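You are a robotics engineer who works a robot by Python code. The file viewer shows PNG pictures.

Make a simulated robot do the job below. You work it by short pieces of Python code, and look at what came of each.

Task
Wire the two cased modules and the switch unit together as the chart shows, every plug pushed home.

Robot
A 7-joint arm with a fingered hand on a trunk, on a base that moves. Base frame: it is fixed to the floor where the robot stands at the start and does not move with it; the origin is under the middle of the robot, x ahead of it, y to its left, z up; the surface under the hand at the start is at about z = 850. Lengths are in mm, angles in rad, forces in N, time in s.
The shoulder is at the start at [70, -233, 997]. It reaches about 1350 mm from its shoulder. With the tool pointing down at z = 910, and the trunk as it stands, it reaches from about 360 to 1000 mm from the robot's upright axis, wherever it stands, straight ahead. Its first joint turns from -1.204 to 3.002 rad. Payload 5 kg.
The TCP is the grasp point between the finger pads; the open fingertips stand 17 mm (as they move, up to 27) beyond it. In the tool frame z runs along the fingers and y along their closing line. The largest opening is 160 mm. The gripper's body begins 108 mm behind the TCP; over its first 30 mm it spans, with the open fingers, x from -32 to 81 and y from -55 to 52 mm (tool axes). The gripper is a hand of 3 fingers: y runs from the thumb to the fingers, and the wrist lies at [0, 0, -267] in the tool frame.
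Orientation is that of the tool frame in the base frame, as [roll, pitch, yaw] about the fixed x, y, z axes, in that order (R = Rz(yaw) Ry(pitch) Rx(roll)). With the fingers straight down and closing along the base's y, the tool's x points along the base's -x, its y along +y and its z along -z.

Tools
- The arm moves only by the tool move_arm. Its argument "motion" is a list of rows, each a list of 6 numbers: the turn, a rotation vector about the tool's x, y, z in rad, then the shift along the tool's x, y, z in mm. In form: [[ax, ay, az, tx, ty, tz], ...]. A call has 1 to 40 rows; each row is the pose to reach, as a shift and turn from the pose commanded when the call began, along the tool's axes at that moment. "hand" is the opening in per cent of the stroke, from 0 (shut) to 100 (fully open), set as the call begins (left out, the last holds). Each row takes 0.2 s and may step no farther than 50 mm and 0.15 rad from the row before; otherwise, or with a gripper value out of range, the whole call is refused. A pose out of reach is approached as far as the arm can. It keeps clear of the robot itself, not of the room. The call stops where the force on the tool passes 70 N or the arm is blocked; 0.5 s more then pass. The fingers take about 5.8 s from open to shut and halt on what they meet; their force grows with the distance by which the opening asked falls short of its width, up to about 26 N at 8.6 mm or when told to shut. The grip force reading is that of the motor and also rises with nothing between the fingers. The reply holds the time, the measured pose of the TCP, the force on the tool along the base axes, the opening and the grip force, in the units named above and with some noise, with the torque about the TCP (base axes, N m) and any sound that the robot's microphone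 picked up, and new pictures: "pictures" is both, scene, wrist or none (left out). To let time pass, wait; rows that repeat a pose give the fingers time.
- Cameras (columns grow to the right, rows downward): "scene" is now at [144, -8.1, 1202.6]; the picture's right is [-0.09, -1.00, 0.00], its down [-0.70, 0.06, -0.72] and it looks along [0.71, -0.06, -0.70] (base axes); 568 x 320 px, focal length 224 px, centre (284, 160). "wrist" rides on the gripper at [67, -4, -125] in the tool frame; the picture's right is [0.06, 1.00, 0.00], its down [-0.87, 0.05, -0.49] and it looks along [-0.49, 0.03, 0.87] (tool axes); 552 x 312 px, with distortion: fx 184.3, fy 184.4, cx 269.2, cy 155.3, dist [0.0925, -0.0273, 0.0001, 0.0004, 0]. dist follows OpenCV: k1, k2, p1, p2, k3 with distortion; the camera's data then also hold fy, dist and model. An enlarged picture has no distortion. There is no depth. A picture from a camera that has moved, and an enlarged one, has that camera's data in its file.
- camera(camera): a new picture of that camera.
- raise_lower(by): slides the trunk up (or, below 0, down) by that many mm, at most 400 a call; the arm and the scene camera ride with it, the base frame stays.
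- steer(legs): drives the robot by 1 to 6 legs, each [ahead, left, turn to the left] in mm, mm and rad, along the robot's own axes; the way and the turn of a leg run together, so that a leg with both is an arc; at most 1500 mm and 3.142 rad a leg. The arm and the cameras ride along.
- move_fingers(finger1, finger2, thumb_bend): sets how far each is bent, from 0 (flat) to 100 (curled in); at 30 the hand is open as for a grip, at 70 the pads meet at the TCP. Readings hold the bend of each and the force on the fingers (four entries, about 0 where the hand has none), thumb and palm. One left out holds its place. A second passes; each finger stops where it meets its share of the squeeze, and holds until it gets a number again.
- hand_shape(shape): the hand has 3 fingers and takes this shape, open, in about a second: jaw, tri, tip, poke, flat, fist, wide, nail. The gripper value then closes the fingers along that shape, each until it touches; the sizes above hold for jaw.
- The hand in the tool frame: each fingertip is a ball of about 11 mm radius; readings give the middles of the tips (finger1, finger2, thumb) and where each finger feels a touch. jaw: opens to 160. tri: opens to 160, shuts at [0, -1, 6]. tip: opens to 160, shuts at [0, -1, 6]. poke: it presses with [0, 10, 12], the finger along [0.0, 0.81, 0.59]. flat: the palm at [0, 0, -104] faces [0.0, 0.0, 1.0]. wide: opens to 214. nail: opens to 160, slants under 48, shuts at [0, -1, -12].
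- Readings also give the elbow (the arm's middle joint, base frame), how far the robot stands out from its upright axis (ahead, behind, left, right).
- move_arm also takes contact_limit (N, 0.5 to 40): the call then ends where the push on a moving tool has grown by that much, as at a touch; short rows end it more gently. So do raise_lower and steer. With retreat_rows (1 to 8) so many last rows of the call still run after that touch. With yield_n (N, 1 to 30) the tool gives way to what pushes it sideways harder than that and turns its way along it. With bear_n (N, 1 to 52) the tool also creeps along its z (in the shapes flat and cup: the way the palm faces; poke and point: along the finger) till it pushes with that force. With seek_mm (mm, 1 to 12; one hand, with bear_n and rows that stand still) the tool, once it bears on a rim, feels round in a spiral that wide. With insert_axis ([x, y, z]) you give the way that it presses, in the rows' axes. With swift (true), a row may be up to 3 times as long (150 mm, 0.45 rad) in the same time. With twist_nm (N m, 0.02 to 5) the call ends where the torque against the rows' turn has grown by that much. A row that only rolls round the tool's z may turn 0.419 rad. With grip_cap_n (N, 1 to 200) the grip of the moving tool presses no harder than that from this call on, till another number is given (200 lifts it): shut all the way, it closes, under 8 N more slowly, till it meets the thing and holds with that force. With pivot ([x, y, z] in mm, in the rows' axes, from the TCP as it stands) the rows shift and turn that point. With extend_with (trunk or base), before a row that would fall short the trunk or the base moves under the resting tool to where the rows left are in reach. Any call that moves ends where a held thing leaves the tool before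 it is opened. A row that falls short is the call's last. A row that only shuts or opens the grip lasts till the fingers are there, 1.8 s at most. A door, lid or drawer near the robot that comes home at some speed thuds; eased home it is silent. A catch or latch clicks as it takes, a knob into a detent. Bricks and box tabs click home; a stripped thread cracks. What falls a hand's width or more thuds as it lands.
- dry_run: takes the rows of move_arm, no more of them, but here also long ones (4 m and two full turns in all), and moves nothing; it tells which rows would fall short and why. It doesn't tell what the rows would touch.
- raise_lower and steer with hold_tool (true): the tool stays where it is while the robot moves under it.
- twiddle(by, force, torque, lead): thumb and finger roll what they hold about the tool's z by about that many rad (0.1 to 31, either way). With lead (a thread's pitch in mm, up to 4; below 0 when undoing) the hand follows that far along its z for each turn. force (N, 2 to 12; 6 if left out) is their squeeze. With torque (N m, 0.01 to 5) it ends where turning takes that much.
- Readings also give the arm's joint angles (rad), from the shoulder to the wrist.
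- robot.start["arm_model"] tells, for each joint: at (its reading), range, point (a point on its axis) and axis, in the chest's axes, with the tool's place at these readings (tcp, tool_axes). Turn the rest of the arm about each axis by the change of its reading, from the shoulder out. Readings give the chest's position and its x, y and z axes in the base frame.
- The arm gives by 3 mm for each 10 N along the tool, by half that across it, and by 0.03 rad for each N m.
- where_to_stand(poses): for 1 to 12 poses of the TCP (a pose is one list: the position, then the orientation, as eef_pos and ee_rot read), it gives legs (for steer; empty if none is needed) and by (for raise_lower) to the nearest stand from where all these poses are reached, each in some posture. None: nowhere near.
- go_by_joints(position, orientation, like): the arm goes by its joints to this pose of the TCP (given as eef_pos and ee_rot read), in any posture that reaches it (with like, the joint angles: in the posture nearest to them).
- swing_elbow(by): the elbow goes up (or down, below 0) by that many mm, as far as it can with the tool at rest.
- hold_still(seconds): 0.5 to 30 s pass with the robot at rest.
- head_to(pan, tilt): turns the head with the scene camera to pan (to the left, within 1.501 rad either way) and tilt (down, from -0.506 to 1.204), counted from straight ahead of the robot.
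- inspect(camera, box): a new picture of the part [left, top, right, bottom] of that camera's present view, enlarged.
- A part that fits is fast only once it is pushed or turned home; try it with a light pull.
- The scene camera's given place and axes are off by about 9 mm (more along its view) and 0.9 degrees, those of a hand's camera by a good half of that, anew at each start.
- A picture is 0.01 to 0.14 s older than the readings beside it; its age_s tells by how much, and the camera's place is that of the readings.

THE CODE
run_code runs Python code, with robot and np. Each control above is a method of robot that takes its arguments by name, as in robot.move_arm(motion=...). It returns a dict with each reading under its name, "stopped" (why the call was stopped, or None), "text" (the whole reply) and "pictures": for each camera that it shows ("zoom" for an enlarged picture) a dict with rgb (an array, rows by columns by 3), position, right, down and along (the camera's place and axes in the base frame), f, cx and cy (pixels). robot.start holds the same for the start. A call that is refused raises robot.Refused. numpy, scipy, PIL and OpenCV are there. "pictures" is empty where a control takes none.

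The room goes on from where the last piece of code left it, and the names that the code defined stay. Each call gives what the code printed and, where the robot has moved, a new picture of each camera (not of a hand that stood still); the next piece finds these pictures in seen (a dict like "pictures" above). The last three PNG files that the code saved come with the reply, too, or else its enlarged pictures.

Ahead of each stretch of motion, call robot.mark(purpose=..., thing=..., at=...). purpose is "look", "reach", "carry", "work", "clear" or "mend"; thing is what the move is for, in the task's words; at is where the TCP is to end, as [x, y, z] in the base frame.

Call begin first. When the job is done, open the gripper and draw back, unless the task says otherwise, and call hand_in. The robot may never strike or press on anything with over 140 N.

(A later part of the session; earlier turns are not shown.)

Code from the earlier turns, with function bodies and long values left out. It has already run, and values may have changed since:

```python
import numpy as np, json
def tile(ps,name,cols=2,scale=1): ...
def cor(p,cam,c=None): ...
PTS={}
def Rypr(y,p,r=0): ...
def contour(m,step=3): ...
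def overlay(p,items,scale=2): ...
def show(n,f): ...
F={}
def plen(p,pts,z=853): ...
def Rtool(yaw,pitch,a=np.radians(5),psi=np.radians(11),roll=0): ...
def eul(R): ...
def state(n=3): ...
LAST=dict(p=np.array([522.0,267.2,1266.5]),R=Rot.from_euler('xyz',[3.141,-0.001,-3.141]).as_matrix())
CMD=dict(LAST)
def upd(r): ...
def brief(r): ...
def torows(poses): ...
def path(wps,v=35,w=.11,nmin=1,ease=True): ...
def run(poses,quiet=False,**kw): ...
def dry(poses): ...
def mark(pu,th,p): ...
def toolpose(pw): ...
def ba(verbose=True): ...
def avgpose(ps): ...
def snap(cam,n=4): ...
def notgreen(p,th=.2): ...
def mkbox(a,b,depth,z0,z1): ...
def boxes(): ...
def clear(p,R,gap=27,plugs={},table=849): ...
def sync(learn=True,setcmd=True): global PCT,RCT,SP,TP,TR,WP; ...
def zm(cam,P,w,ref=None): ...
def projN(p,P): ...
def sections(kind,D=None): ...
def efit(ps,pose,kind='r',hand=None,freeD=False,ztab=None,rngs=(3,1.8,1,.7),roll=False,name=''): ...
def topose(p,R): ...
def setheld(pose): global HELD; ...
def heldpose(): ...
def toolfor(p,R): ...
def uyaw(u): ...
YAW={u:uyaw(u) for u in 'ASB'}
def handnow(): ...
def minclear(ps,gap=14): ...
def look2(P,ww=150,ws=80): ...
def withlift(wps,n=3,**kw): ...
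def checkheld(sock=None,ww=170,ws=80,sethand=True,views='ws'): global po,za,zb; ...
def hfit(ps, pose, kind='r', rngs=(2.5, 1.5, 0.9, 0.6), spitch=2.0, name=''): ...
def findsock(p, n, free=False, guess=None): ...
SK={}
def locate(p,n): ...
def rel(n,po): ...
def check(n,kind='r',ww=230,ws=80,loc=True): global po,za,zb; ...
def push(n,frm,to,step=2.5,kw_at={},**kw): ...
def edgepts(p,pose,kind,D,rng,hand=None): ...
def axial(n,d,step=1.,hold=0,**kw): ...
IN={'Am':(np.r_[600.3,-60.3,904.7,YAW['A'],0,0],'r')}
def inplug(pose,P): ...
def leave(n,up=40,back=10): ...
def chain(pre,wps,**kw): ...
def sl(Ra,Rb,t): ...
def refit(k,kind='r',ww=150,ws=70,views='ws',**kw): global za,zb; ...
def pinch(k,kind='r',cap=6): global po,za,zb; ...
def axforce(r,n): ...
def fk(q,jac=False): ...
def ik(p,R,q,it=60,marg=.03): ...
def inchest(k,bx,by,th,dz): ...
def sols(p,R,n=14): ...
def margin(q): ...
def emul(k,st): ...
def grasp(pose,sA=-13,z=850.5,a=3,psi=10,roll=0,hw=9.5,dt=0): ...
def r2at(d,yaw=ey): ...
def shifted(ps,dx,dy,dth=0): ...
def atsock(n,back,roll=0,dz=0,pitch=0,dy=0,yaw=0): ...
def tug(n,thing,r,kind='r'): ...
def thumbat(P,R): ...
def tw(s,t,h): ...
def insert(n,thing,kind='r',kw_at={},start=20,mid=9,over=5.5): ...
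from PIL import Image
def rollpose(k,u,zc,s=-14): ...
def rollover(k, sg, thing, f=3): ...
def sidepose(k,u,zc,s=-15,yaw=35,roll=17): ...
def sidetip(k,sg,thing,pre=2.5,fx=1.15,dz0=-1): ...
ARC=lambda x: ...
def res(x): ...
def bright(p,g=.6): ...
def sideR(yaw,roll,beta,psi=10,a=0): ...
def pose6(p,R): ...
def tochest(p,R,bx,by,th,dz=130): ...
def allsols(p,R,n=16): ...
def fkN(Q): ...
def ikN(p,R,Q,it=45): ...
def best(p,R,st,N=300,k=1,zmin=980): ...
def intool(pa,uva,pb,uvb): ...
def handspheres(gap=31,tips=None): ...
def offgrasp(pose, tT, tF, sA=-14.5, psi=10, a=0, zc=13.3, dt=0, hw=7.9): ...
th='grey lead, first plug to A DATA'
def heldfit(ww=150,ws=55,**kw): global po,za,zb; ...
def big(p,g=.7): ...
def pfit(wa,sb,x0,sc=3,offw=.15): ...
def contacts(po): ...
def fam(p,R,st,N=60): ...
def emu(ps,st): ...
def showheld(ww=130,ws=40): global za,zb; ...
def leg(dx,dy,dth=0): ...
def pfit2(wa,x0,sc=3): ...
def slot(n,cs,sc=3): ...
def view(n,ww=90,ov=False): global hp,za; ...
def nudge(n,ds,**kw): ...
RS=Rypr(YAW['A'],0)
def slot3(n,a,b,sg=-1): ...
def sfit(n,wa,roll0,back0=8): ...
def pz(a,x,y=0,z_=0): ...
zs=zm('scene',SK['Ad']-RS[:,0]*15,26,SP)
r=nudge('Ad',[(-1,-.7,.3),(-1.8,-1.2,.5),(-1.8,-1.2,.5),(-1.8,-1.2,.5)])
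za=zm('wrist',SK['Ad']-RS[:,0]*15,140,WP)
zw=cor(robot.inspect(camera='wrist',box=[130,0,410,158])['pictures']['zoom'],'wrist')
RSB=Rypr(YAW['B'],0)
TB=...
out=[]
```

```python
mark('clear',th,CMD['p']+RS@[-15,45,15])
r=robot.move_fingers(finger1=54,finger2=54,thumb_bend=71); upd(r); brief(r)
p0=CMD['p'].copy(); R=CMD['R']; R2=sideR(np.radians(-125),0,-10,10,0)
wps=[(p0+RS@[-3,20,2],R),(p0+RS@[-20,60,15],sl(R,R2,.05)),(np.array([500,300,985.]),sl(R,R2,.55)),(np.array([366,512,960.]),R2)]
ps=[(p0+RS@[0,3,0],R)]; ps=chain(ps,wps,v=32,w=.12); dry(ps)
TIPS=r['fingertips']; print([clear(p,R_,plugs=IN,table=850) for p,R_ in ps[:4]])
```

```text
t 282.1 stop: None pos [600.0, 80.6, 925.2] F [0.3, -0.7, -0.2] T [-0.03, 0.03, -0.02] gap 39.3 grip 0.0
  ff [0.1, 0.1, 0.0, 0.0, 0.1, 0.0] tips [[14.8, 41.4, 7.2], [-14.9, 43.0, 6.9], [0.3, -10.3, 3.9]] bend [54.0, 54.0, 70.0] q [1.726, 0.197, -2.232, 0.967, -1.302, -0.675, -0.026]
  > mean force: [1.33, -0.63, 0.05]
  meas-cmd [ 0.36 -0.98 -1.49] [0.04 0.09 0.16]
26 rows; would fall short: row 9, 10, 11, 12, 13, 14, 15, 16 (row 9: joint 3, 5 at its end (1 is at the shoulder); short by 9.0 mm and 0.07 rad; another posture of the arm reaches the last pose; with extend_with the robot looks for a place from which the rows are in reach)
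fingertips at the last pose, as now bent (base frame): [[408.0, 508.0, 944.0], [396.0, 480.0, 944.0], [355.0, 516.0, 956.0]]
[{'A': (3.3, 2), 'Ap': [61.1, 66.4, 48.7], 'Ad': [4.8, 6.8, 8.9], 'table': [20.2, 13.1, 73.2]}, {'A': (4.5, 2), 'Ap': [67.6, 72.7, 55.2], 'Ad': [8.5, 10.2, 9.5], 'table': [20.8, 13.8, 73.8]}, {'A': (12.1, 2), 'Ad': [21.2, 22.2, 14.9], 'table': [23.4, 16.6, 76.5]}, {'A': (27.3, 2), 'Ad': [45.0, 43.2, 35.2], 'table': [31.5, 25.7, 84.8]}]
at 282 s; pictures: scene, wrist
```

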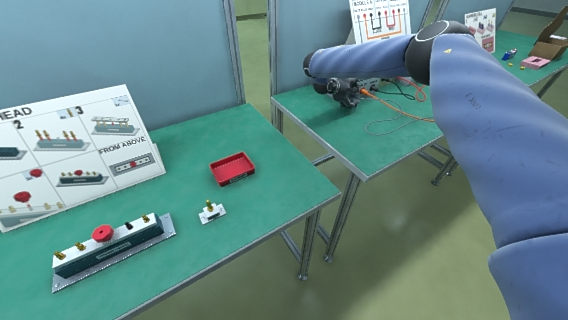

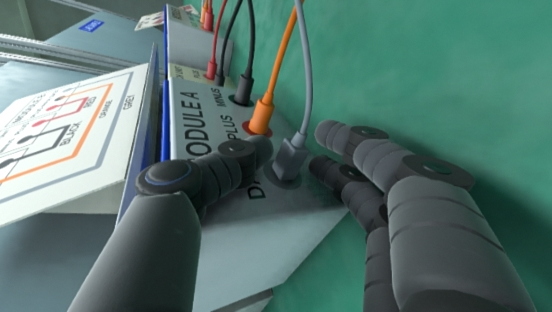

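```python
Ru=sideR(np.radians(-60),0,-8,10,3)
wps=[(p0+RS@[-3,18,1],sl(R,Ru,.02)),(p0+RS@[-18,50,8],sl(R,Ru,.2)),(np.array([555,205,945.]),sl(R,Ru,.6)),(np.array([490,330,955.]),Ru),(np.array([366,512,950.]),R2)]
ps=chain([(p0+RS@[0,3,0],R)],wps,v=32,w=.115); t=robot.dry_run(motion=torows(ps))['text']; print(len(ps),t)
print([clear(p,R_,plugs=IN,table=850) for p,R_ in ps[:9:2]])
if t.startswith('every'):
    mark('clear',th,ps[-1][0]); r=run(ps); sync()
    z=robot.inspect(camera='scene',box=[330,50,490,140])['pictures']['zoom']; Image.fromarray(z['rgb']).resize((1136,640),Image.LANCZOS).save('a.png')
```

```text
28 every row is in reach
fingertips at the last pose, as now bent (base frame): [[408.0, 508.0, 934.0], [396.0, 480.0, 934.0], [355.0, 516.0, 946.0]]
[{'A': (3.3, 2), 'Ap': [61.1, 66.4, 48.7], 'Ad': [4.8, 6.8, 8.9], 'table': [20.2, 13.1, 73.2]}, {'A': (10.1, 2), 'Ad': [20.8, 21.7, 12.2], 'table': [22.6, 16.4, 74.7]}, {'A': (29.9, 2), 'Ad': [50.4, 47.9, 28.2], 'table': [31.9, 28.4, 79.5]}, {'A': (52.0, 2), 'Ad': [83.1, 75.6, 52.6], 'table': [41.8, 40.7, 82.6]}, {'table': [49.0, 49.6, 84.7]}]
t 288.8 stop: None pos [363.3, 510.9, 946.9] F [-0.7, -0.4, 0.6] T [-0.03, 0.01, 0.02] gap 39.4 grip 0.1
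  ff [0.0, 0.1, 0.1, 0.1, 0.1, 0.0] tips [[14.7, 42.2, 6.7], [-15.0, 43.4, 5.9], [0.3, -10.3, 3.9]] bend [54.0, 54.0, 71.0] q [2.128, 0.522, -2.162, 1.904, -1.248, 0.504, 2.576]
  > joints allow a turn about the tool's z of: [0.349, -5.585]
  meas-cmd [-2.7 -1.1 -3.1] [-0.01  0.26  0.2 ]
tool [363.13 512.53 947.5 ] -cmd [-2.87  0.53 -2.5 ] [0.04 0.23 0.18]
at 289 s; pictures: scene, wrist, a.png
```

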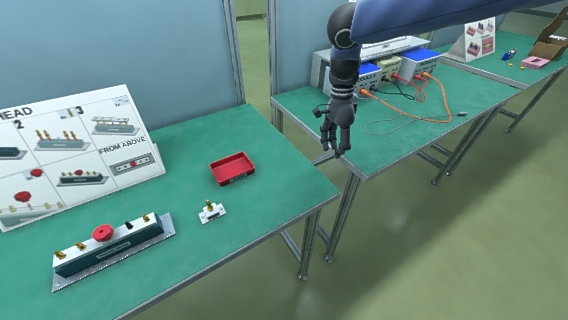

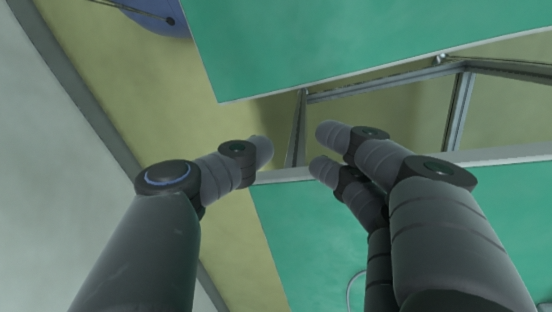

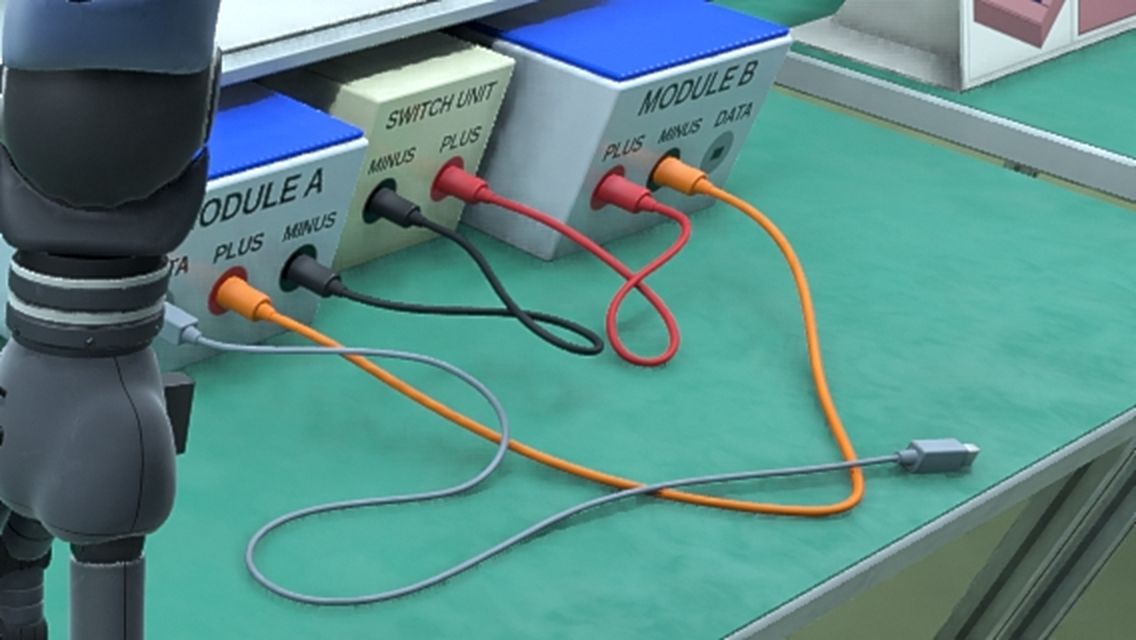

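```python
th='grey lead, second plug'
mark('reach',th,CMD['p']+[-140,-750,0])
r=robot.steer(legs=[leg(-140,-750)]); upd(r); brief(r); print(r['robot x, y, heading']); sync()
za,zb=look2(F['g2'][:3]+Rypr(*F['g2'][3:])@[-14,0,0],150,70); tile([overlay(za,[(F['g2'],'g')]),overlay(zb,[(F['g2'],'g')])],'a.png',1)
```

```text
t 293.2 stop: None pos [254.3, -219.8, 949.0] F [-1.1, -0.8, 0.3] T [-0.02, 0.03, -0.02] gap 39.4 grip 0.1
  ff [0.1, 0.1, 0.1, 0.0, 0.1, 0.0] tips [[14.7, 42.2, 6.7], [-15.0, 43.4, 5.9], [0.3, -10.3, 3.9]] bend [54.0, 54.0, 71.0] q [2.129, 0.522, -2.161, 1.906, -1.248, 0.503, 2.578]
  meas-cmd [-108.83 -732.33    1.5 ] [-0.12  0.    1.12]
[-168.8, 346.9, -0.681]
tool [ 256.49 -218.41  949.16] -cmd [-106.63 -730.94    1.66] [-0.14  0.07  1.1 ]
at 293 s; pictures: scene, wrist, a.png
```

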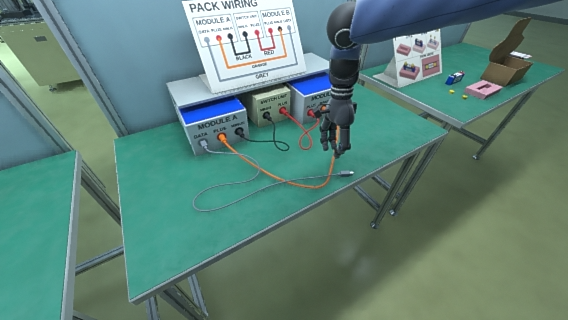

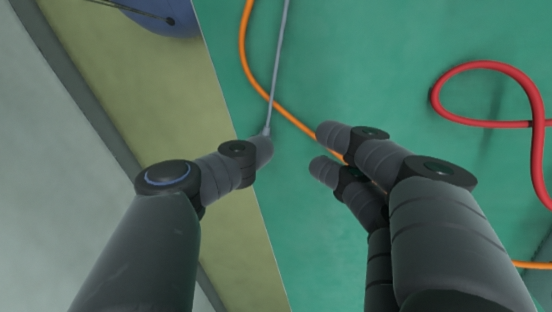

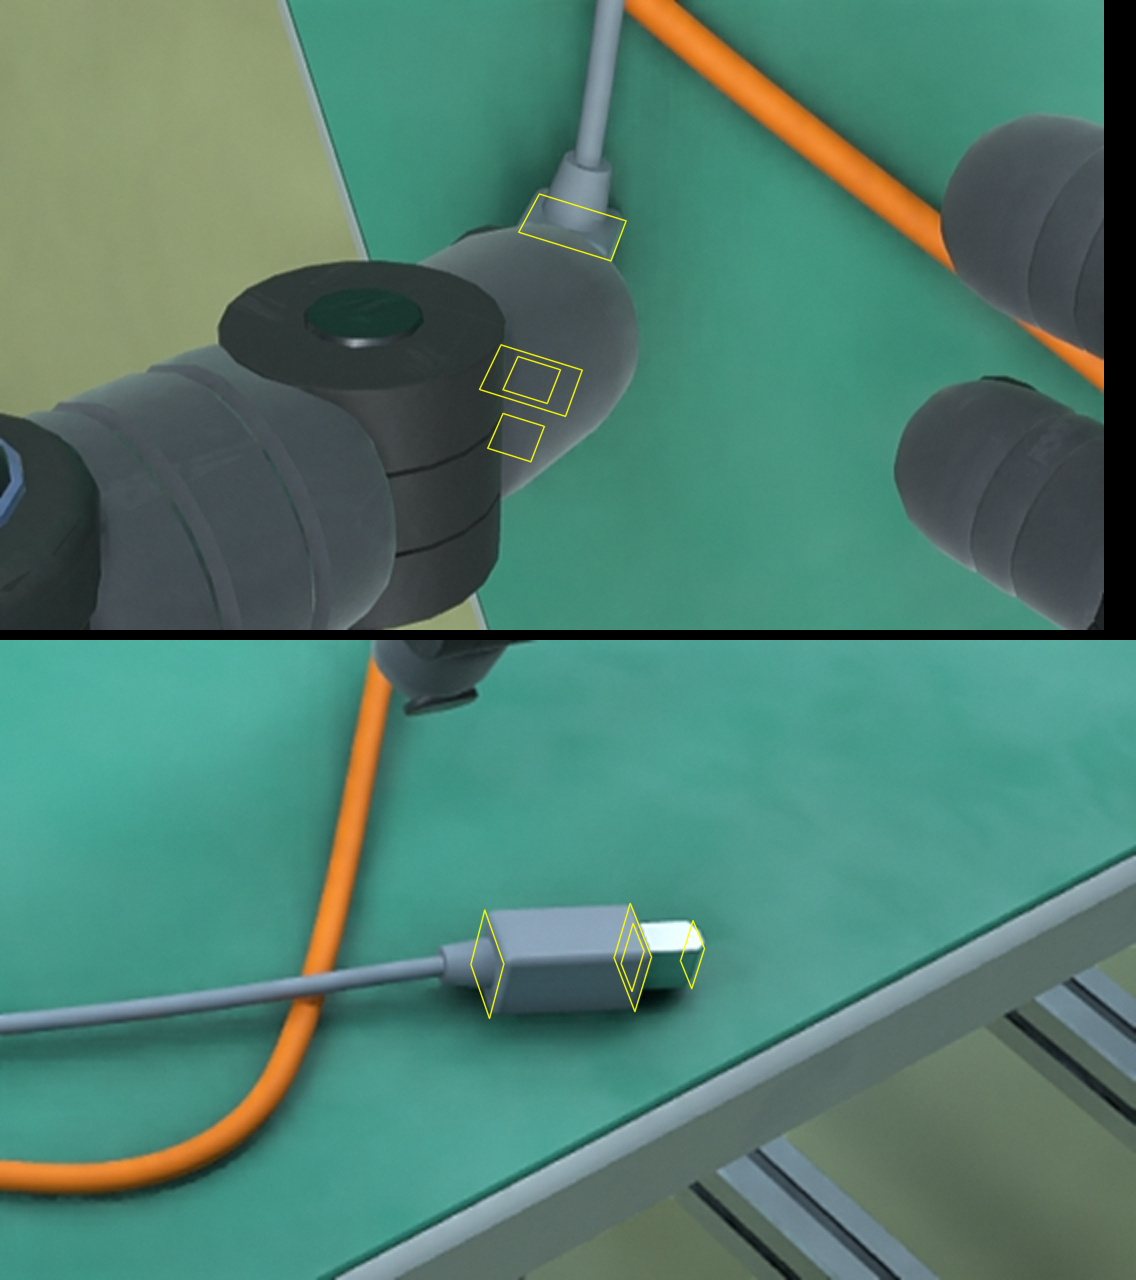

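```python
F['g2'][2]=858.5; F['g2'][4:]=0
def offgrasp2(pose,tT,tF,sA=-15,psi=9,a=0,zc=13.5,dt=0,hw=7.9):
    return offgrasp(pose,tT,tF,sA=sA,psi=psi,a=a,zc=zc,dt=dt,hw=hw)
hv=offgrasp2(F['g2'],(-38.5,5),(-3,-3),zc=45,dt=4)[:2]
mark('reach',th,hv[0])
r=robot.move_fingers(finger1=77,finger2=77,thumb_bend=51); upd(r); brief(r)
ps=path([hv],v=6); dry(ps); r=run(ps,grip_cap_n=12); sync()
za,zb=look2(F['g2'][:3]+Rypr(*F['g2'][3:])@[-20,0,15],280,90); tile([overlay(za,[(F['g2'],'g')]),overlay(zb,[(F['g2'],'g')])],'a.png',1)
```

```text
t 294.5 stop: None pos [255.4, -221.2, 948.0] F [0.2, -0.7, -0.1] T [0.01, 0.01, 0.04] gap 38.2 grip 0.2
  ff [0.0, 0.1, 0.0, 0.0, 0.1, 0.0] tips [[14.9, 0.5, -4.6], [-15.0, 0.6, -2.8], [0.0, -48.7, 5.2]] bend [75.0, 75.0, 52.0] q [2.128, 0.524, -2.162, 1.906, -1.248, 0.503, 2.576]
  > mean force: [0.31, -0.29, -0.2]
  meas-cmd [-1.09 -2.79 -1.16] [ 0.12 -0.11  0.02]
14 rows; every row is in reach
fingertips at the last pose, as now bent (base frame): [[252.0, -239.0, 894.0], [239.0, -266.0, 893.0], [200.0, -230.0, 896.0]]
t 297.8 stop: None pos [244.8, -250.7, 891.4] F [-0.3, 0.4, 0.9] T [-0.01, 0.02, 0.02] gap 34.5 grip 0.0
  ff [0.0, 0.0, 0.0, 0.0, 0.1, 0.1] tips [[14.5, -4.1, -4.7], [-14.8, -4.0, -4.4], [0.3, -50.1, 5.4]] bend [77.0, 77.0, 51.0] q [2.054, 0.539, -2.211, 1.852, -1.229, 0.475, 2.539]
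  > joints allow a turn about the tool's z of: [0.524, -5.585]
  meas-cmd [-0.47 -1.84  0.29] [-0.05 -0.11  0.16]
tool [ 243.83 -249.72  891.48] -cmd [-1.44 -0.85  0.36] [ 0.19 -0.09  0.1 ]
at 298 s; pictures: scene, wrist, a.png
```

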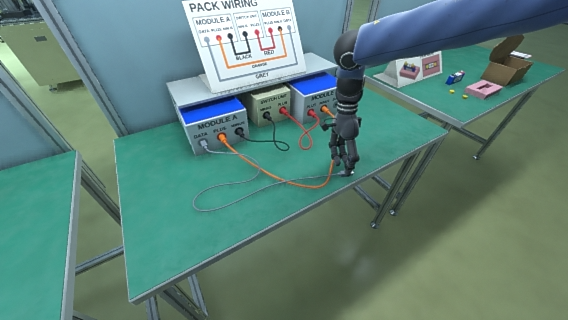

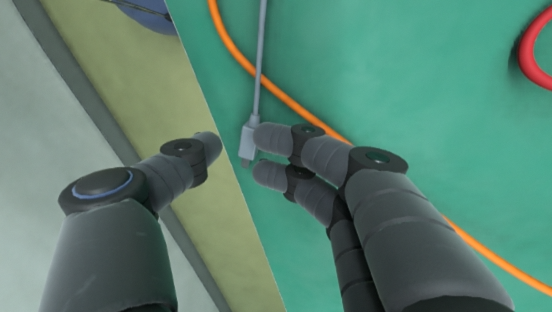

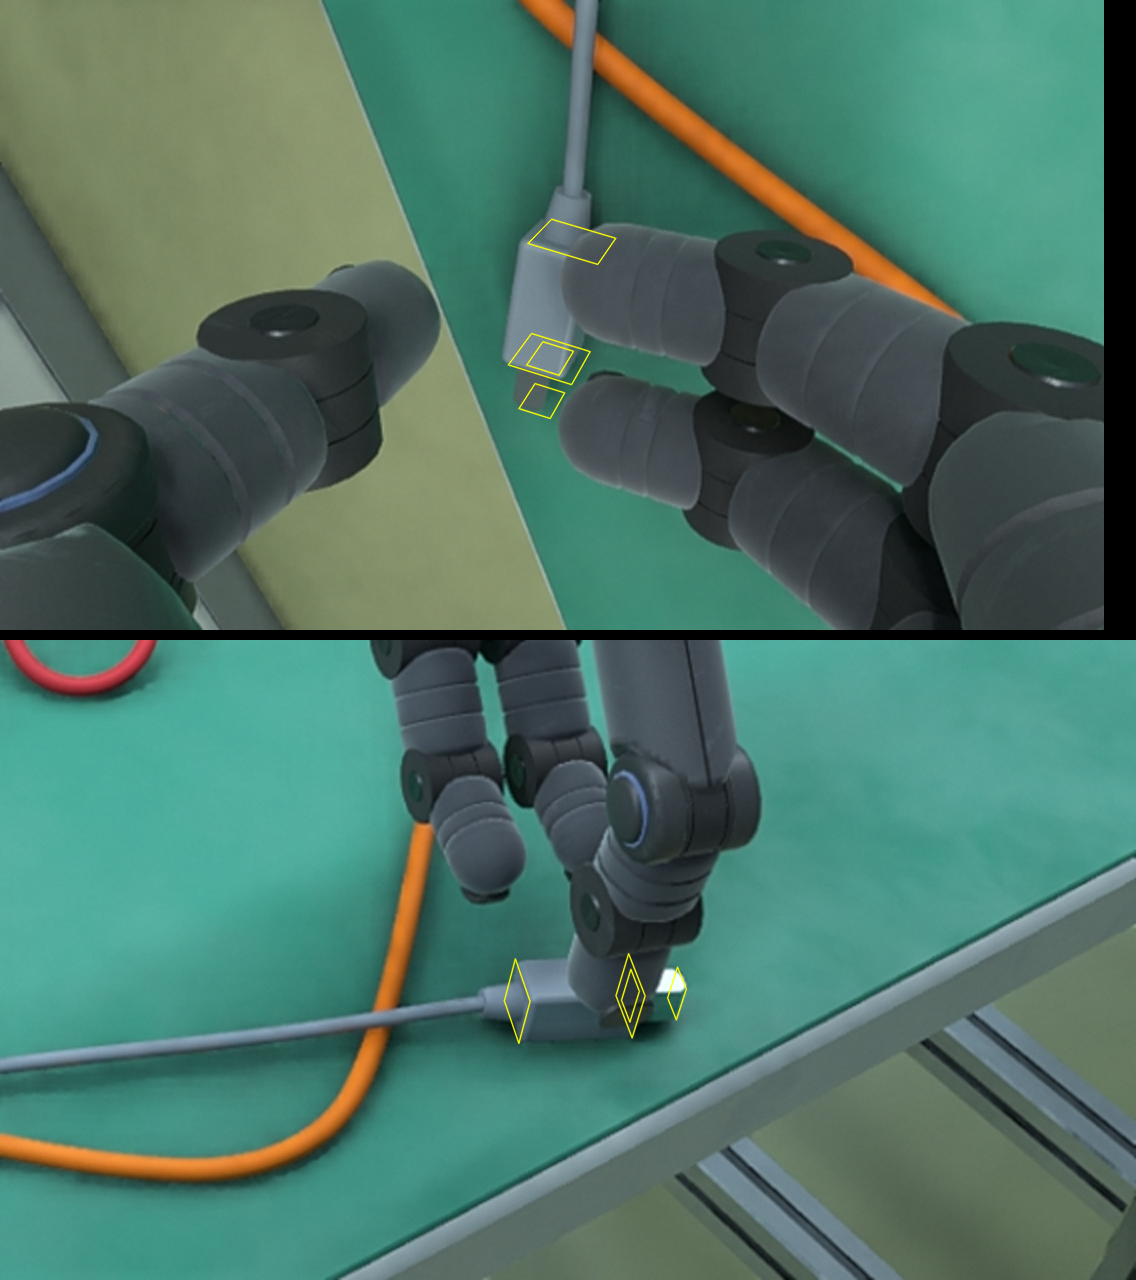

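```python
F['g2'][:2]+=[-1.2,0]; refit('g2','g',ww=130,ws=55,rngs=(2.5,1.5,1,.7)); F['g2'][4:]=0
tT,tF=(-38.3,5.6),(-4,-4.5); GK=dict(sA=-15.5,psi=10,a=0)
gp,gR,beta=offgrasp(F['g2'],tT,tF,zc=13,**GK); TIPS=[[15,*tF],[-15,*tF],[0,*tT]]
HELD=(gR.T@(F['g2'][:3]-gp),gR.T@Rypr(F['g2'][3],0,0)); print(beta,clear(gp,gR,plugs={'g2':(F['g2'],'g')},table=849.7)); print(clear(*atsock('Bd',0,roll=90),plugs=IN,table=850))
w2=offgrasp(F['g2'],tT,tF,dt=4,zc=22,**GK)[:2]; w3=offgrasp(F['g2'],tT,tF,dt=2.5,zc=15.5,**GK)[:2]
mark('reach',th,gp)
r=run(path([w2,w3],v=7)); TIPS=r['fingertips']; sync()
refit('g2','g',ww=150,ws=55,rngs=(2.5,1.5,1,.7))
for t in LAST['r']['fingertips']: print(inplug(F['g2'],TP+TR@t),(TP+TR@t)[2])
```

```text
g2 [ 207.95 -258.87  859.43] [-124.93   -1.21    0.27] [31.5  7.9  8.4 13.   4.1  6.2 10. ] 0.27 [123, 126]
-16.407626122421817 {'g2': [-0.2, 0.1, -0.5], 'table': [1.8, 1.8, 0.5]}
{'B': (4.6, 1), 'Bm': [54.9, 54.1, 55.8], 'table': [56.2, 61.4, 8.7]}
t 299.4 stop: None pos [244.8, -245.7, 858.5] F [-0.2, 0.0, 1.2] T [0.0, -0.05, -0.01] gap 34.4 grip 0.1
  ff [0.0, 0.1, 0.0, 0.0, 0.0, 0.1] tips [[14.5, -4.1, -4.7], [-14.8, -4.0, -4.4], [0.3, -50.1, 5.4]] bend [77.0, 77.0, 51.0] q [2.005, 0.492, -2.236, 1.801, -1.234, 0.503, 2.512]
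  > joints allow a turn about the tool's z of: [0.524, -5.585]
  meas-cmd [ 1.53  0.36 -1.25] [-0.36  0.18 -0.1 ]
tool [ 245.29 -245.16  858.16] -cmd [ 2.02  0.9  -1.6 ] [-0.19  0.3  -0.17]
g2 [ 208.48 -258.95  857.93] [-125.56   -2.38    0.49] [31.5  7.9  8.4 13.   4.1  6.2 10. ] 0.29 [118, 66]
[-46.44  16.75   5.83] 863.7553024772476
[-17.63  22.08   5.66] 863.5909038549574
[-23.96 -26.86   9.36] 867.2908214042654
at 299 s; pictures: scene, wrist, a.png
```

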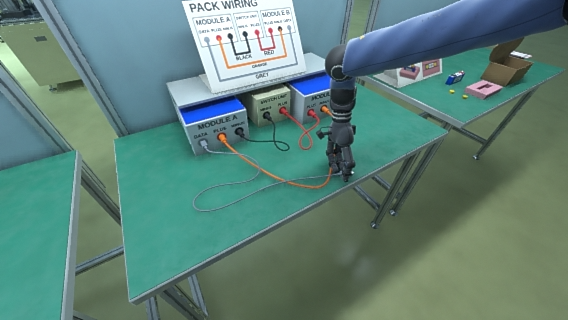

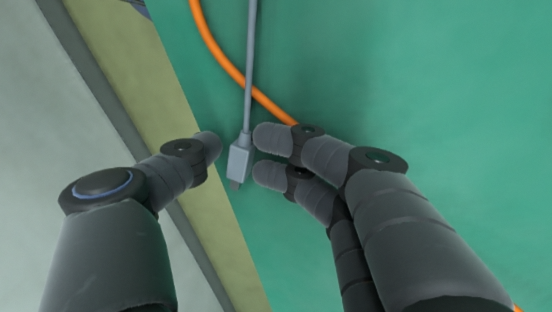

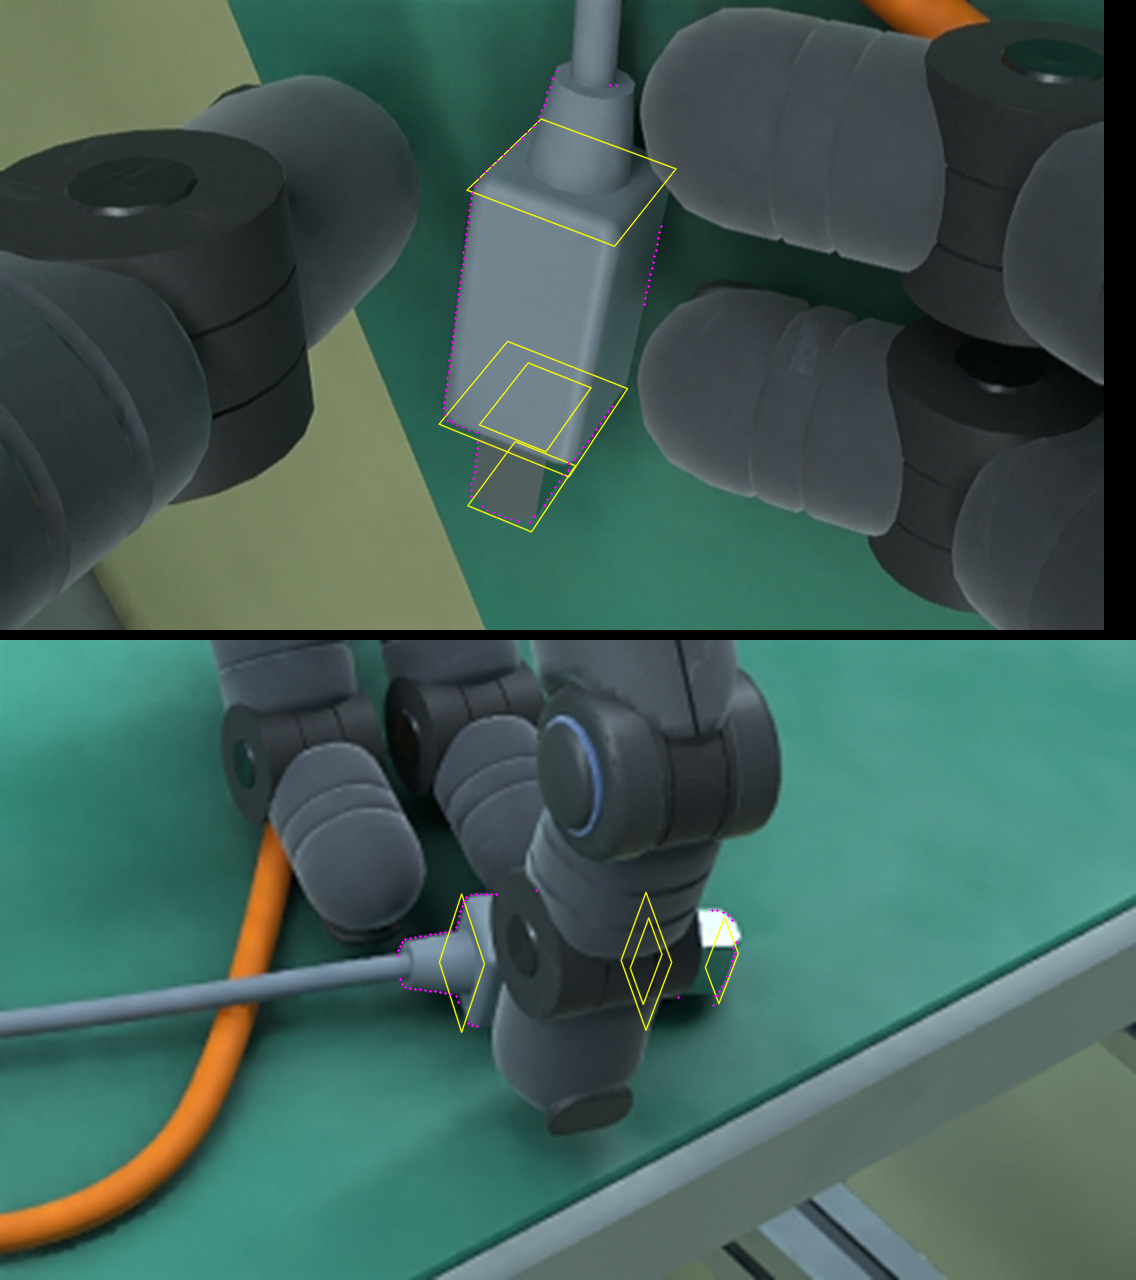

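```python
Rp=Rypr(F['g2'][3],0); p0=CMD['p'].copy()
r=run([(p0+Rp@np.array(d),CMD['R']) for d in([.8,-1.5,-.7],[1.5,-3,-1.3])]); sync(setcmd=False)
for t in LAST['r']['fingertips']: print(inplug(F['g2'],TP+TR@t),(TP+TR@t)[2])
r=robot.move_fingers(thumb_bend=66); upd(r); brief(r); sync(setcmd=False)
za,zb=look2(F['g2'][:3]+Rp@[-14,0,0],150,45); tile([overlay(za,[]),overlay(zb,[])],'a.png',1)
for t in LAST['r']['fingertips']: print(inplug(F['g2'],TP+TR@t),(TP+TR@t)[2])
```

```text
t 300.2 stop: None pos [240.9, -246.7, 857.8] F [1.4, -0.1, 3.1] T [0.03, -0.1, -0.02] gap 34.1 grip 0.1
  ff [0.0, 0.0, 0.1, 0.1, 0.0, 0.0] tips [[14.5, -4.1, -4.7], [-14.8, -4.0, -4.4], [0.3, -50.1, 5.4]] bend [77.0, 77.0, 51.0] q [2.007, 0.504, -2.236, 1.813, -1.229, 0.494, 2.515]
  > joints allow a turn about the tool's z of: [0.524, -5.585]
  meas-cmd [-1.08 -2.06  0.94] [ 0.02 -0.52  0.13]
tool [ 242.   -246.52  857.83] -cmd [ 0.03 -1.88  0.98] [ 0.11 -0.54 -0.12]
[-43.4   14.86   5.57] 863.4965130379816
[-14.58  20.13   5.24] 863.1659703095588
[-20.99 -28.82   8.66] 866.5902648469803
t 301.4 stop: None pos [239.7, -246.2, 858.2] F [-0.3, 1.2, 6.8] T [0.08, 0.05, 0.01] gap 20.9 grip 6.3
  ff [2.3, 2.3, 0.0, 0.0, 7.3, 0.0] tips [[14.6, -4.0, -3.6], [-15.6, -3.4, -3.8], [0.2, -33.9, 7.0]] bend [77.0, 76.0, 61.0] q [2.007, 0.503, -2.236, 1.81, -1.232, 0.501, 2.512]
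  > mean force: [0.39, 0.42, 4.96]
  > touch: [[14.8, -11.7, 2.1], [-11.9, -10.0, 2.4], [-1.2, -28.4, 7.0]]
  meas-cmd [-2.28 -1.56  1.34] [ 0.19 -0.16 -0.04]
tool [ 241.05 -247.15  860.06] -cmd [-0.92 -2.51  3.21] [ 0.01 -0.18  0.02]
[-42.4   14.21   6.67] 864.5955168014817
[-12.82  20.33   6.8 ] 864.7287887053246
[-22.47 -14.32   5.02] 862.9435700200717
at 301 s; pictures: scene, wrist, a.png
```

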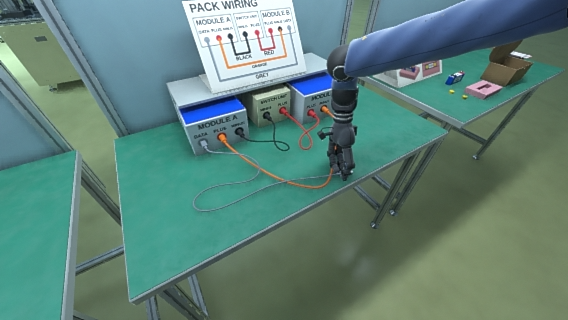

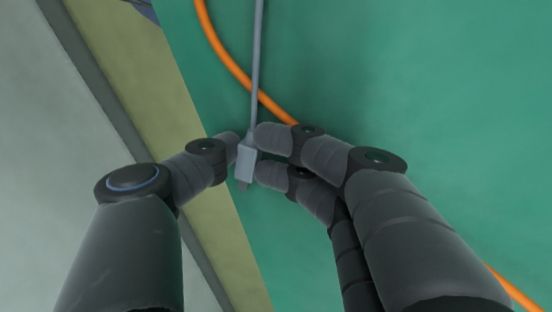

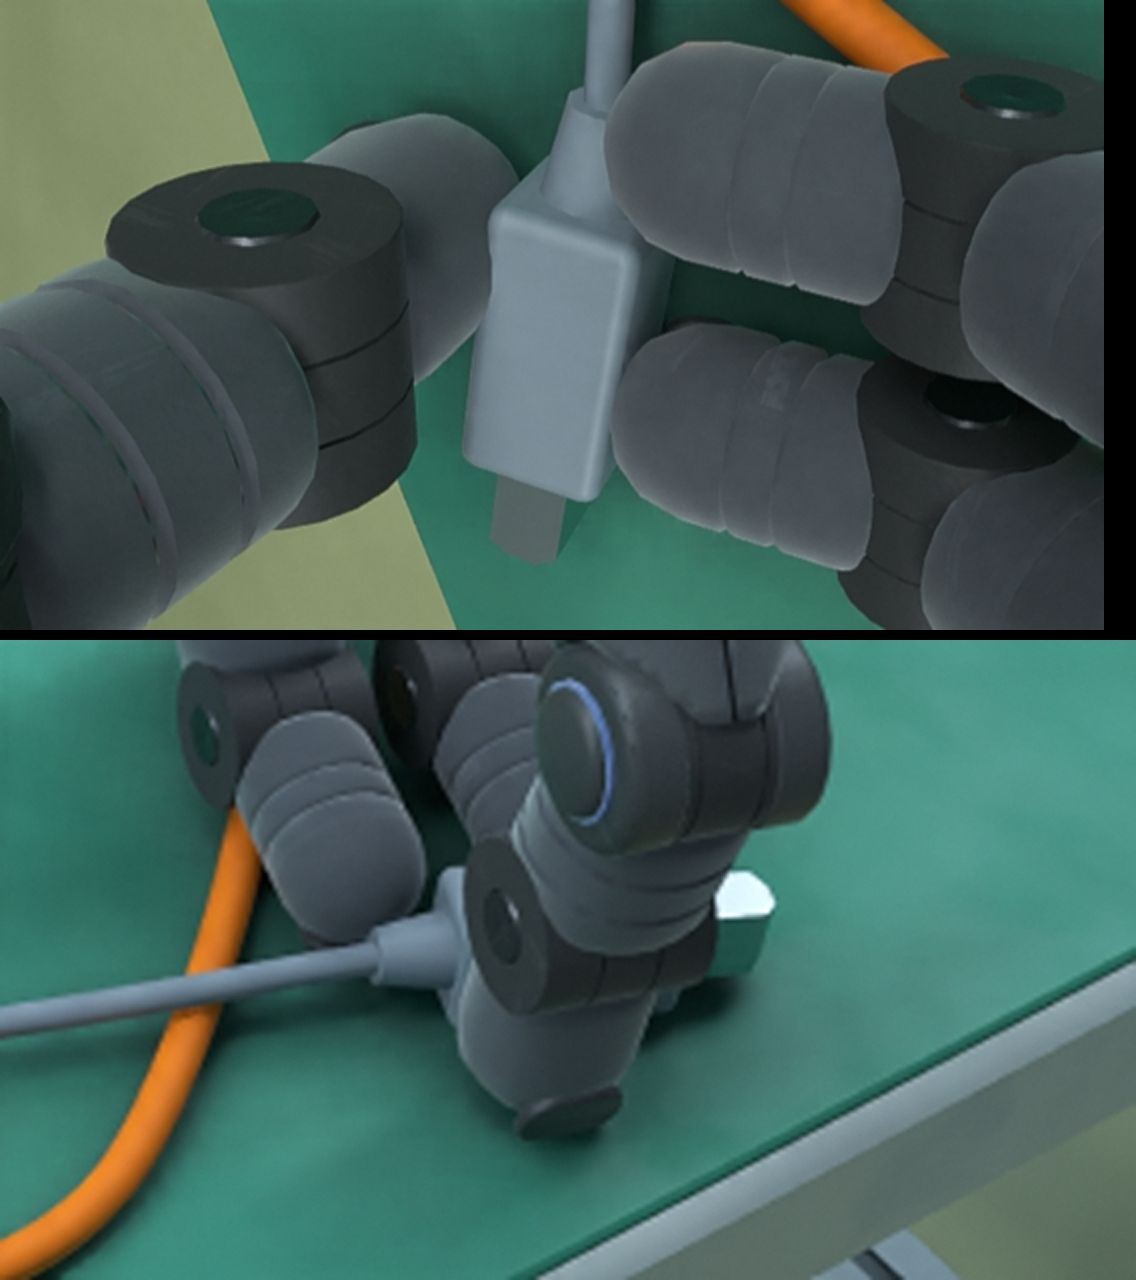

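```python
th='grey lead, second plug to B DATA'
mark('carry',th,atsock('Bd',25,roll=90)[0])
p0=CMD['p'].copy(); r=run([(p0+np.array(d),CMD['R']) for d in([0,0,4.],[1,0,10],[4,0,18])]); sync()
hp=heldpose(); za,zb=look2(hp[:3]+Rypr(*hp[3:])@[-14,0,0],130,32)
Image.fromarray(big(za)).save('a.png'); Image.fromarray(big(zb)).save('b.png')
```

```text
t 302.6 stop: None pos [242.4, -247.7, 875.7] F [-0.2, 0.5, 0.0] T [0.0, 0.03, 0.02] gap 21.0 grip 4.8
  ff [1.5, 3.6, 0.0, 0.0, 5.2, 0.0] tips [[15.7, -3.2, -3.9], [-15.1, -1.8, -3.2], [0.2, -33.1, 6.8]] bend [76.0, 76.0, 62.0] q [2.025, 0.503, -2.225, 1.81, -1.251, 0.517, 2.506]
  > touch: [[15.3, -9.9, 2.0], [-13.2, -9.8, 1.1], [-0.5, -23.9, 5.0]]
  > joints allow a turn about the tool's z of: [0.524, -5.585]
  meas-cmd [-3.58 -3.06  0.84] [ 0.01 -0.27  0.07]
tool [ 243.03 -245.94  875.47] -cmd [-2.95 -1.3   0.62] [ 0.02 -0.17  0.03]
at 303 s; pictures: scene, wrist, a.png, b.png
```

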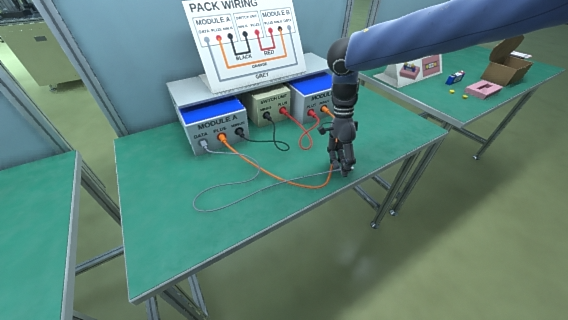

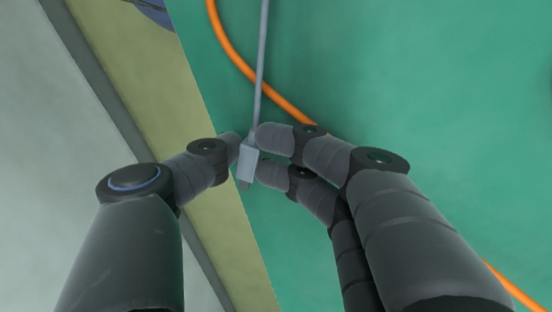

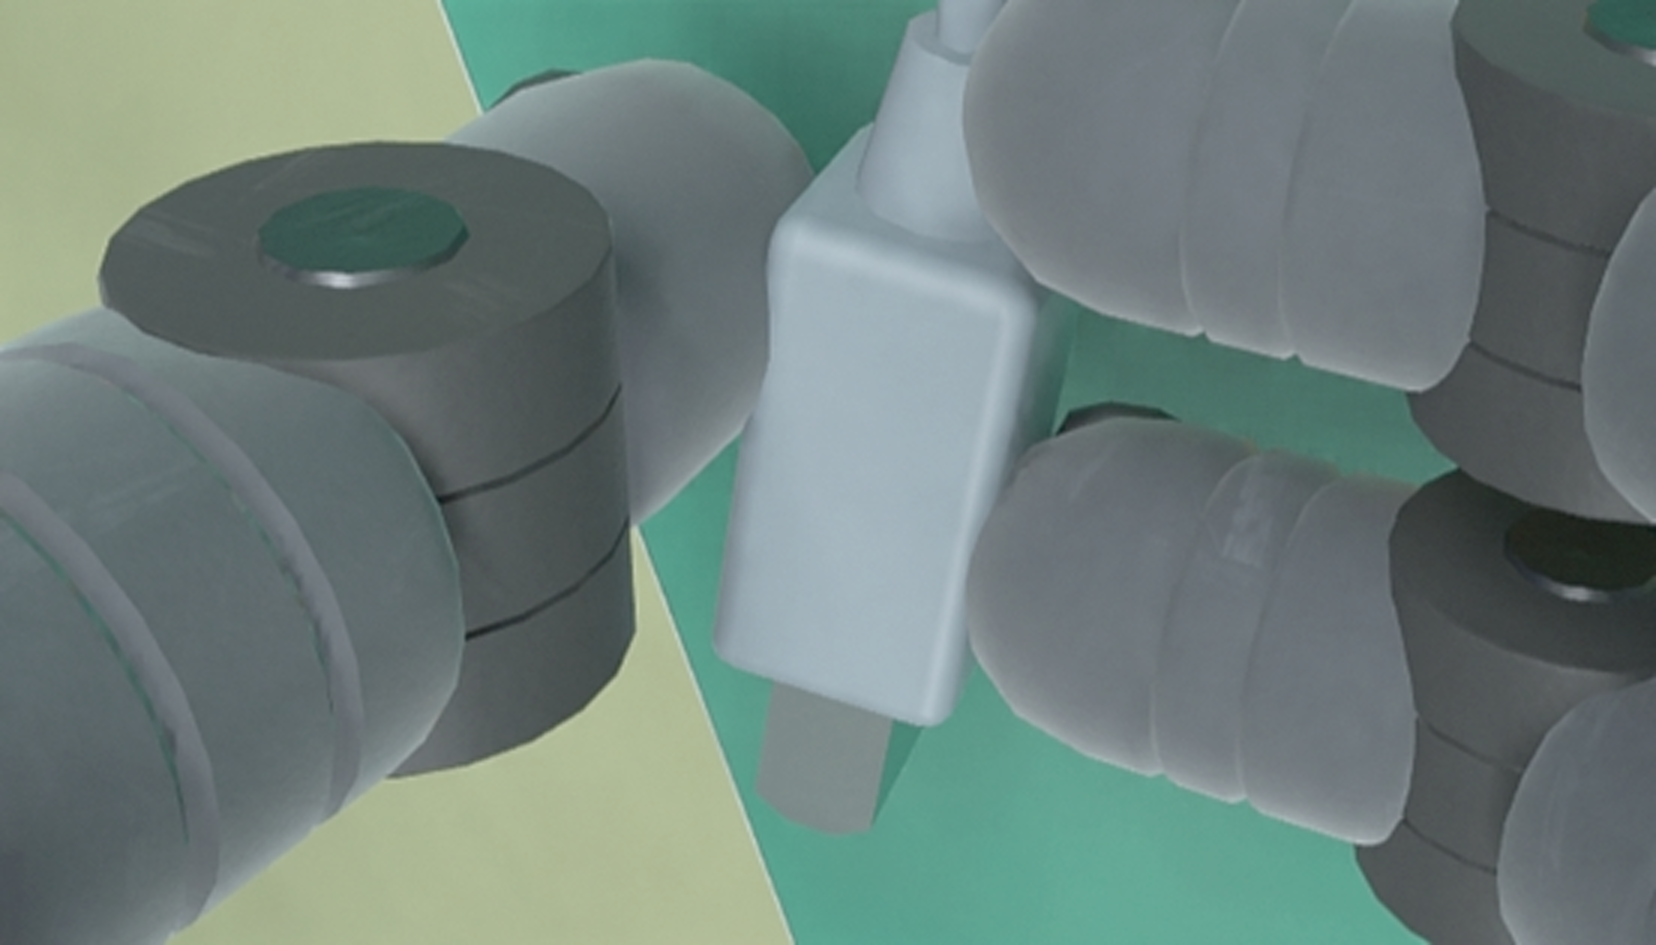

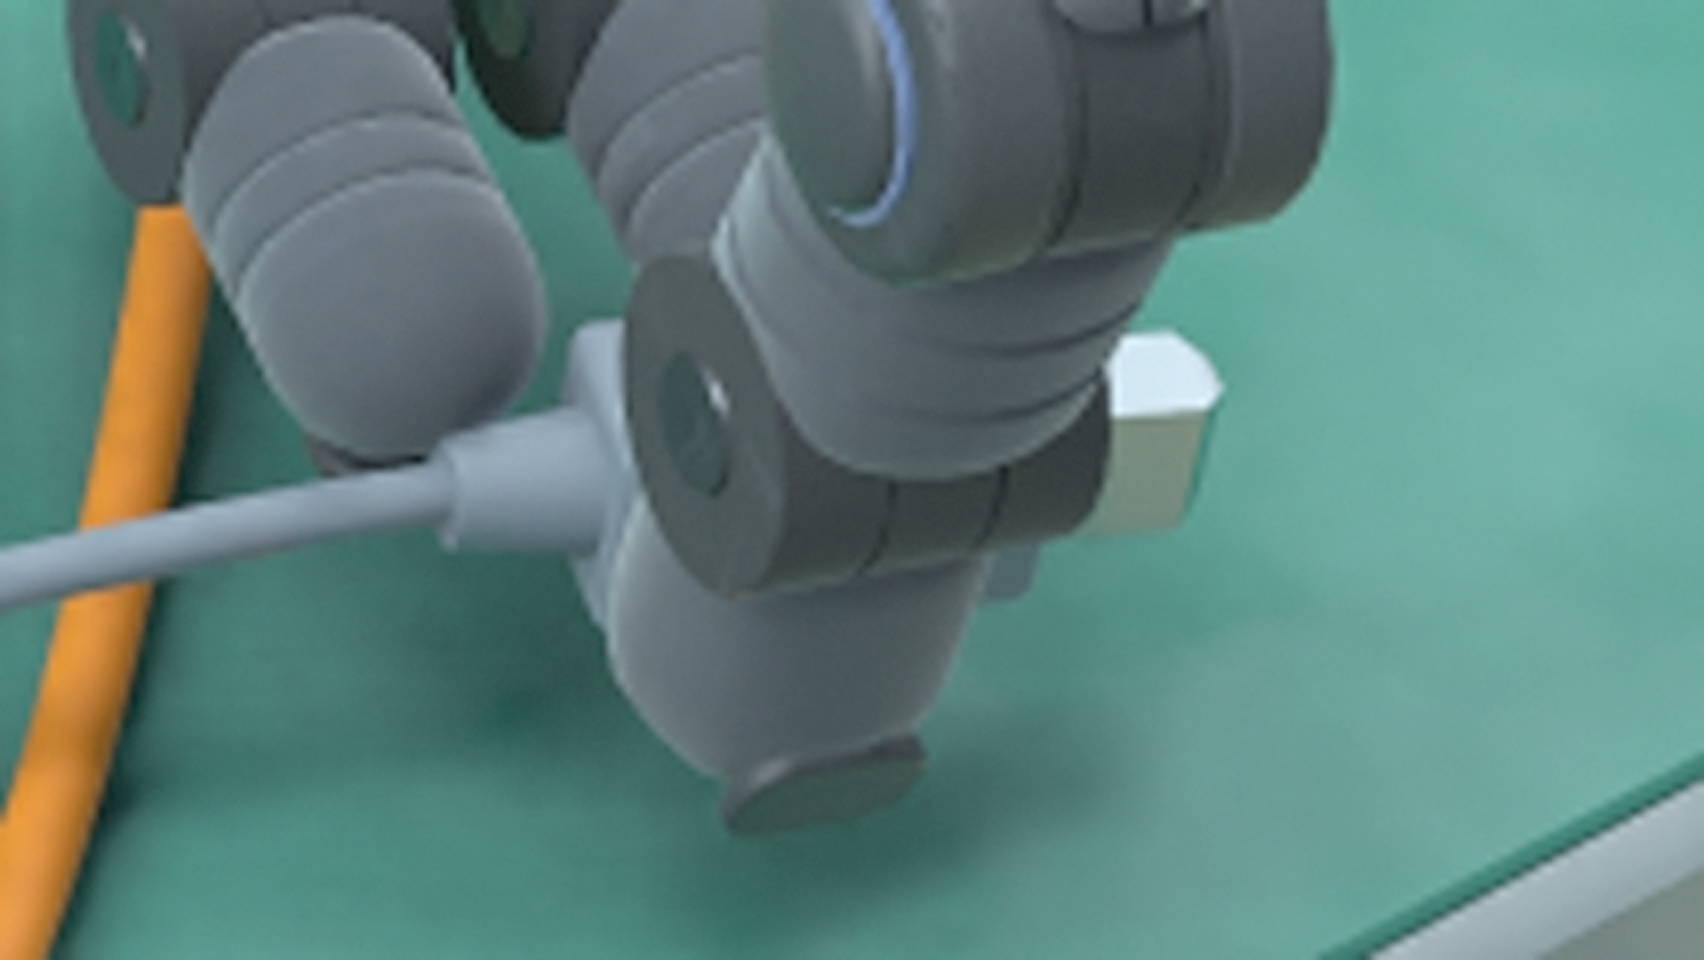

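```python
WA=dict(rtl=(1024,308),rtr=(779,228),rbr=(868,127),ftr=(717,657),ftl=(941,722),btr=(756,793),btl=(870,829),rel=(960,42))
SB=dict(rtl=(580,325),btl=(1171,331),btr=(1209,409),bbr=(1180,526),fbr=(1026,596),rel=(447,492))
pfit(WA,{},hp); po=pfit(WA,SB,hp); setheld(po); contacts(po); TIPS=LAST['r']['fingertips']
e=atsock('Bd',0,roll=90); print(e[0],e[1][:,2],clear(*e,plugs=IN,table=850))
B0=np.array(LAST['r']['robot x, y, heading'])
def emu(ps,st):
    Rz=Rypr(st[2]-B0[2],0)
    return [(np.r_[B0[:2],0]+Rz.T@(np.array(p)-[st[0],st[1],0]),Rz.T@R) for p,R in ps]
Pa=toolfor([370,-270,935],Rypr(np.radians(-35),0,np.radians(25)))
for st in[(-140,120,-.68),(-140,80,-.68),(-140,40,-.68),(-150,0,-.68)]:
    for ro,yw in((90,0),(95,-5)):
        ps=[Pa]+emu([atsock('Bd',70,roll=65,dz=25),atsock('Bd',25,roll=ro,yaw=yw),atsock('Bd',-8,roll=ro,yaw=yw)],st)
        print(st,ro,yw,robot.dry_run(motion=torows(ps))['text'].split('\n')[0][:150])
    m,q,w=fam(*e,(*st,210)); print(m,q,None if w is None else w[3:5].round(0))
```

```text
[ 214.35 -261.2   875.08] [-122.8     1.58   -3.13] scene off [0. 0. 0.] res [-1. -6. -5.  2. -3. -1. -0. -2. -1.  2. -1. -1.  3.  1.  8.  5.  0.  0.  0.]
[ 214.59 -261.02  875.36] [-122.96    1.18   -2.79] scene off [-1.35 -0.6   1.48] res [-1. -4. -6.  2. -2. -2. -1. -3. -1.  3. -1. -2.  3.  0.  9.  5.  1.  2. -2. -4. -1. -4. -4.  7.  3. -1.  3. -0. -2. -1.  2.]
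in hand [-25.7  -18.52   5.69] [-0.99 -0.14  0.02]
[-43.31  11.27   6.16]
[-12.99  16.71   4.84]
[-23.64 -17.86   2.59]
[ 474.95 -508.84  919.05] [ 0.18  0.95 -0.23] {'B': (2.1, 1), 'Bm': [56.8, 54.5, 55.0], 'table': [53.5, 58.9, 4.5]}
(-140, 120, -0.68) 90 0 every row is in reach
(-140, 120, -0.68) 95 -5 every row is in reach
-9 None None
(-140, 80, -0.68) 90 0 every row is in reach
(-140, 80, -0.68) 95 -5 every row is in reach
-0.10066845957288817 [ 1.46  0.44 -1.67  0.89 -1.57  1.35 -0.32] [[  41. -631. 1147.]
 [ 439. -764. 1074.]]
(-140, 40, -0.68) 90 0 every row is in reach
(-140, 40, -0.68) 95 -5 every row is in reach
0.71899620751703 [ 1.48  0.6  -1.75  1.25 -0.73  1.29  0.48] [[ -41. -710. 1159.]
 [ 370. -760. 1059.]]
(-150, 0, -0.68) 90 0 every row is in reach
(-150, 0, -0.68) 95 -5 every row is in reach
0.7911012516825178 [ 1.46  0.6  -1.72  1.32 -0.64  1.22  0.59] [[ -52. -750. 1150.]
 [ 362. -766. 1053.]]
at 303 s; pictures: scene, wrist
```

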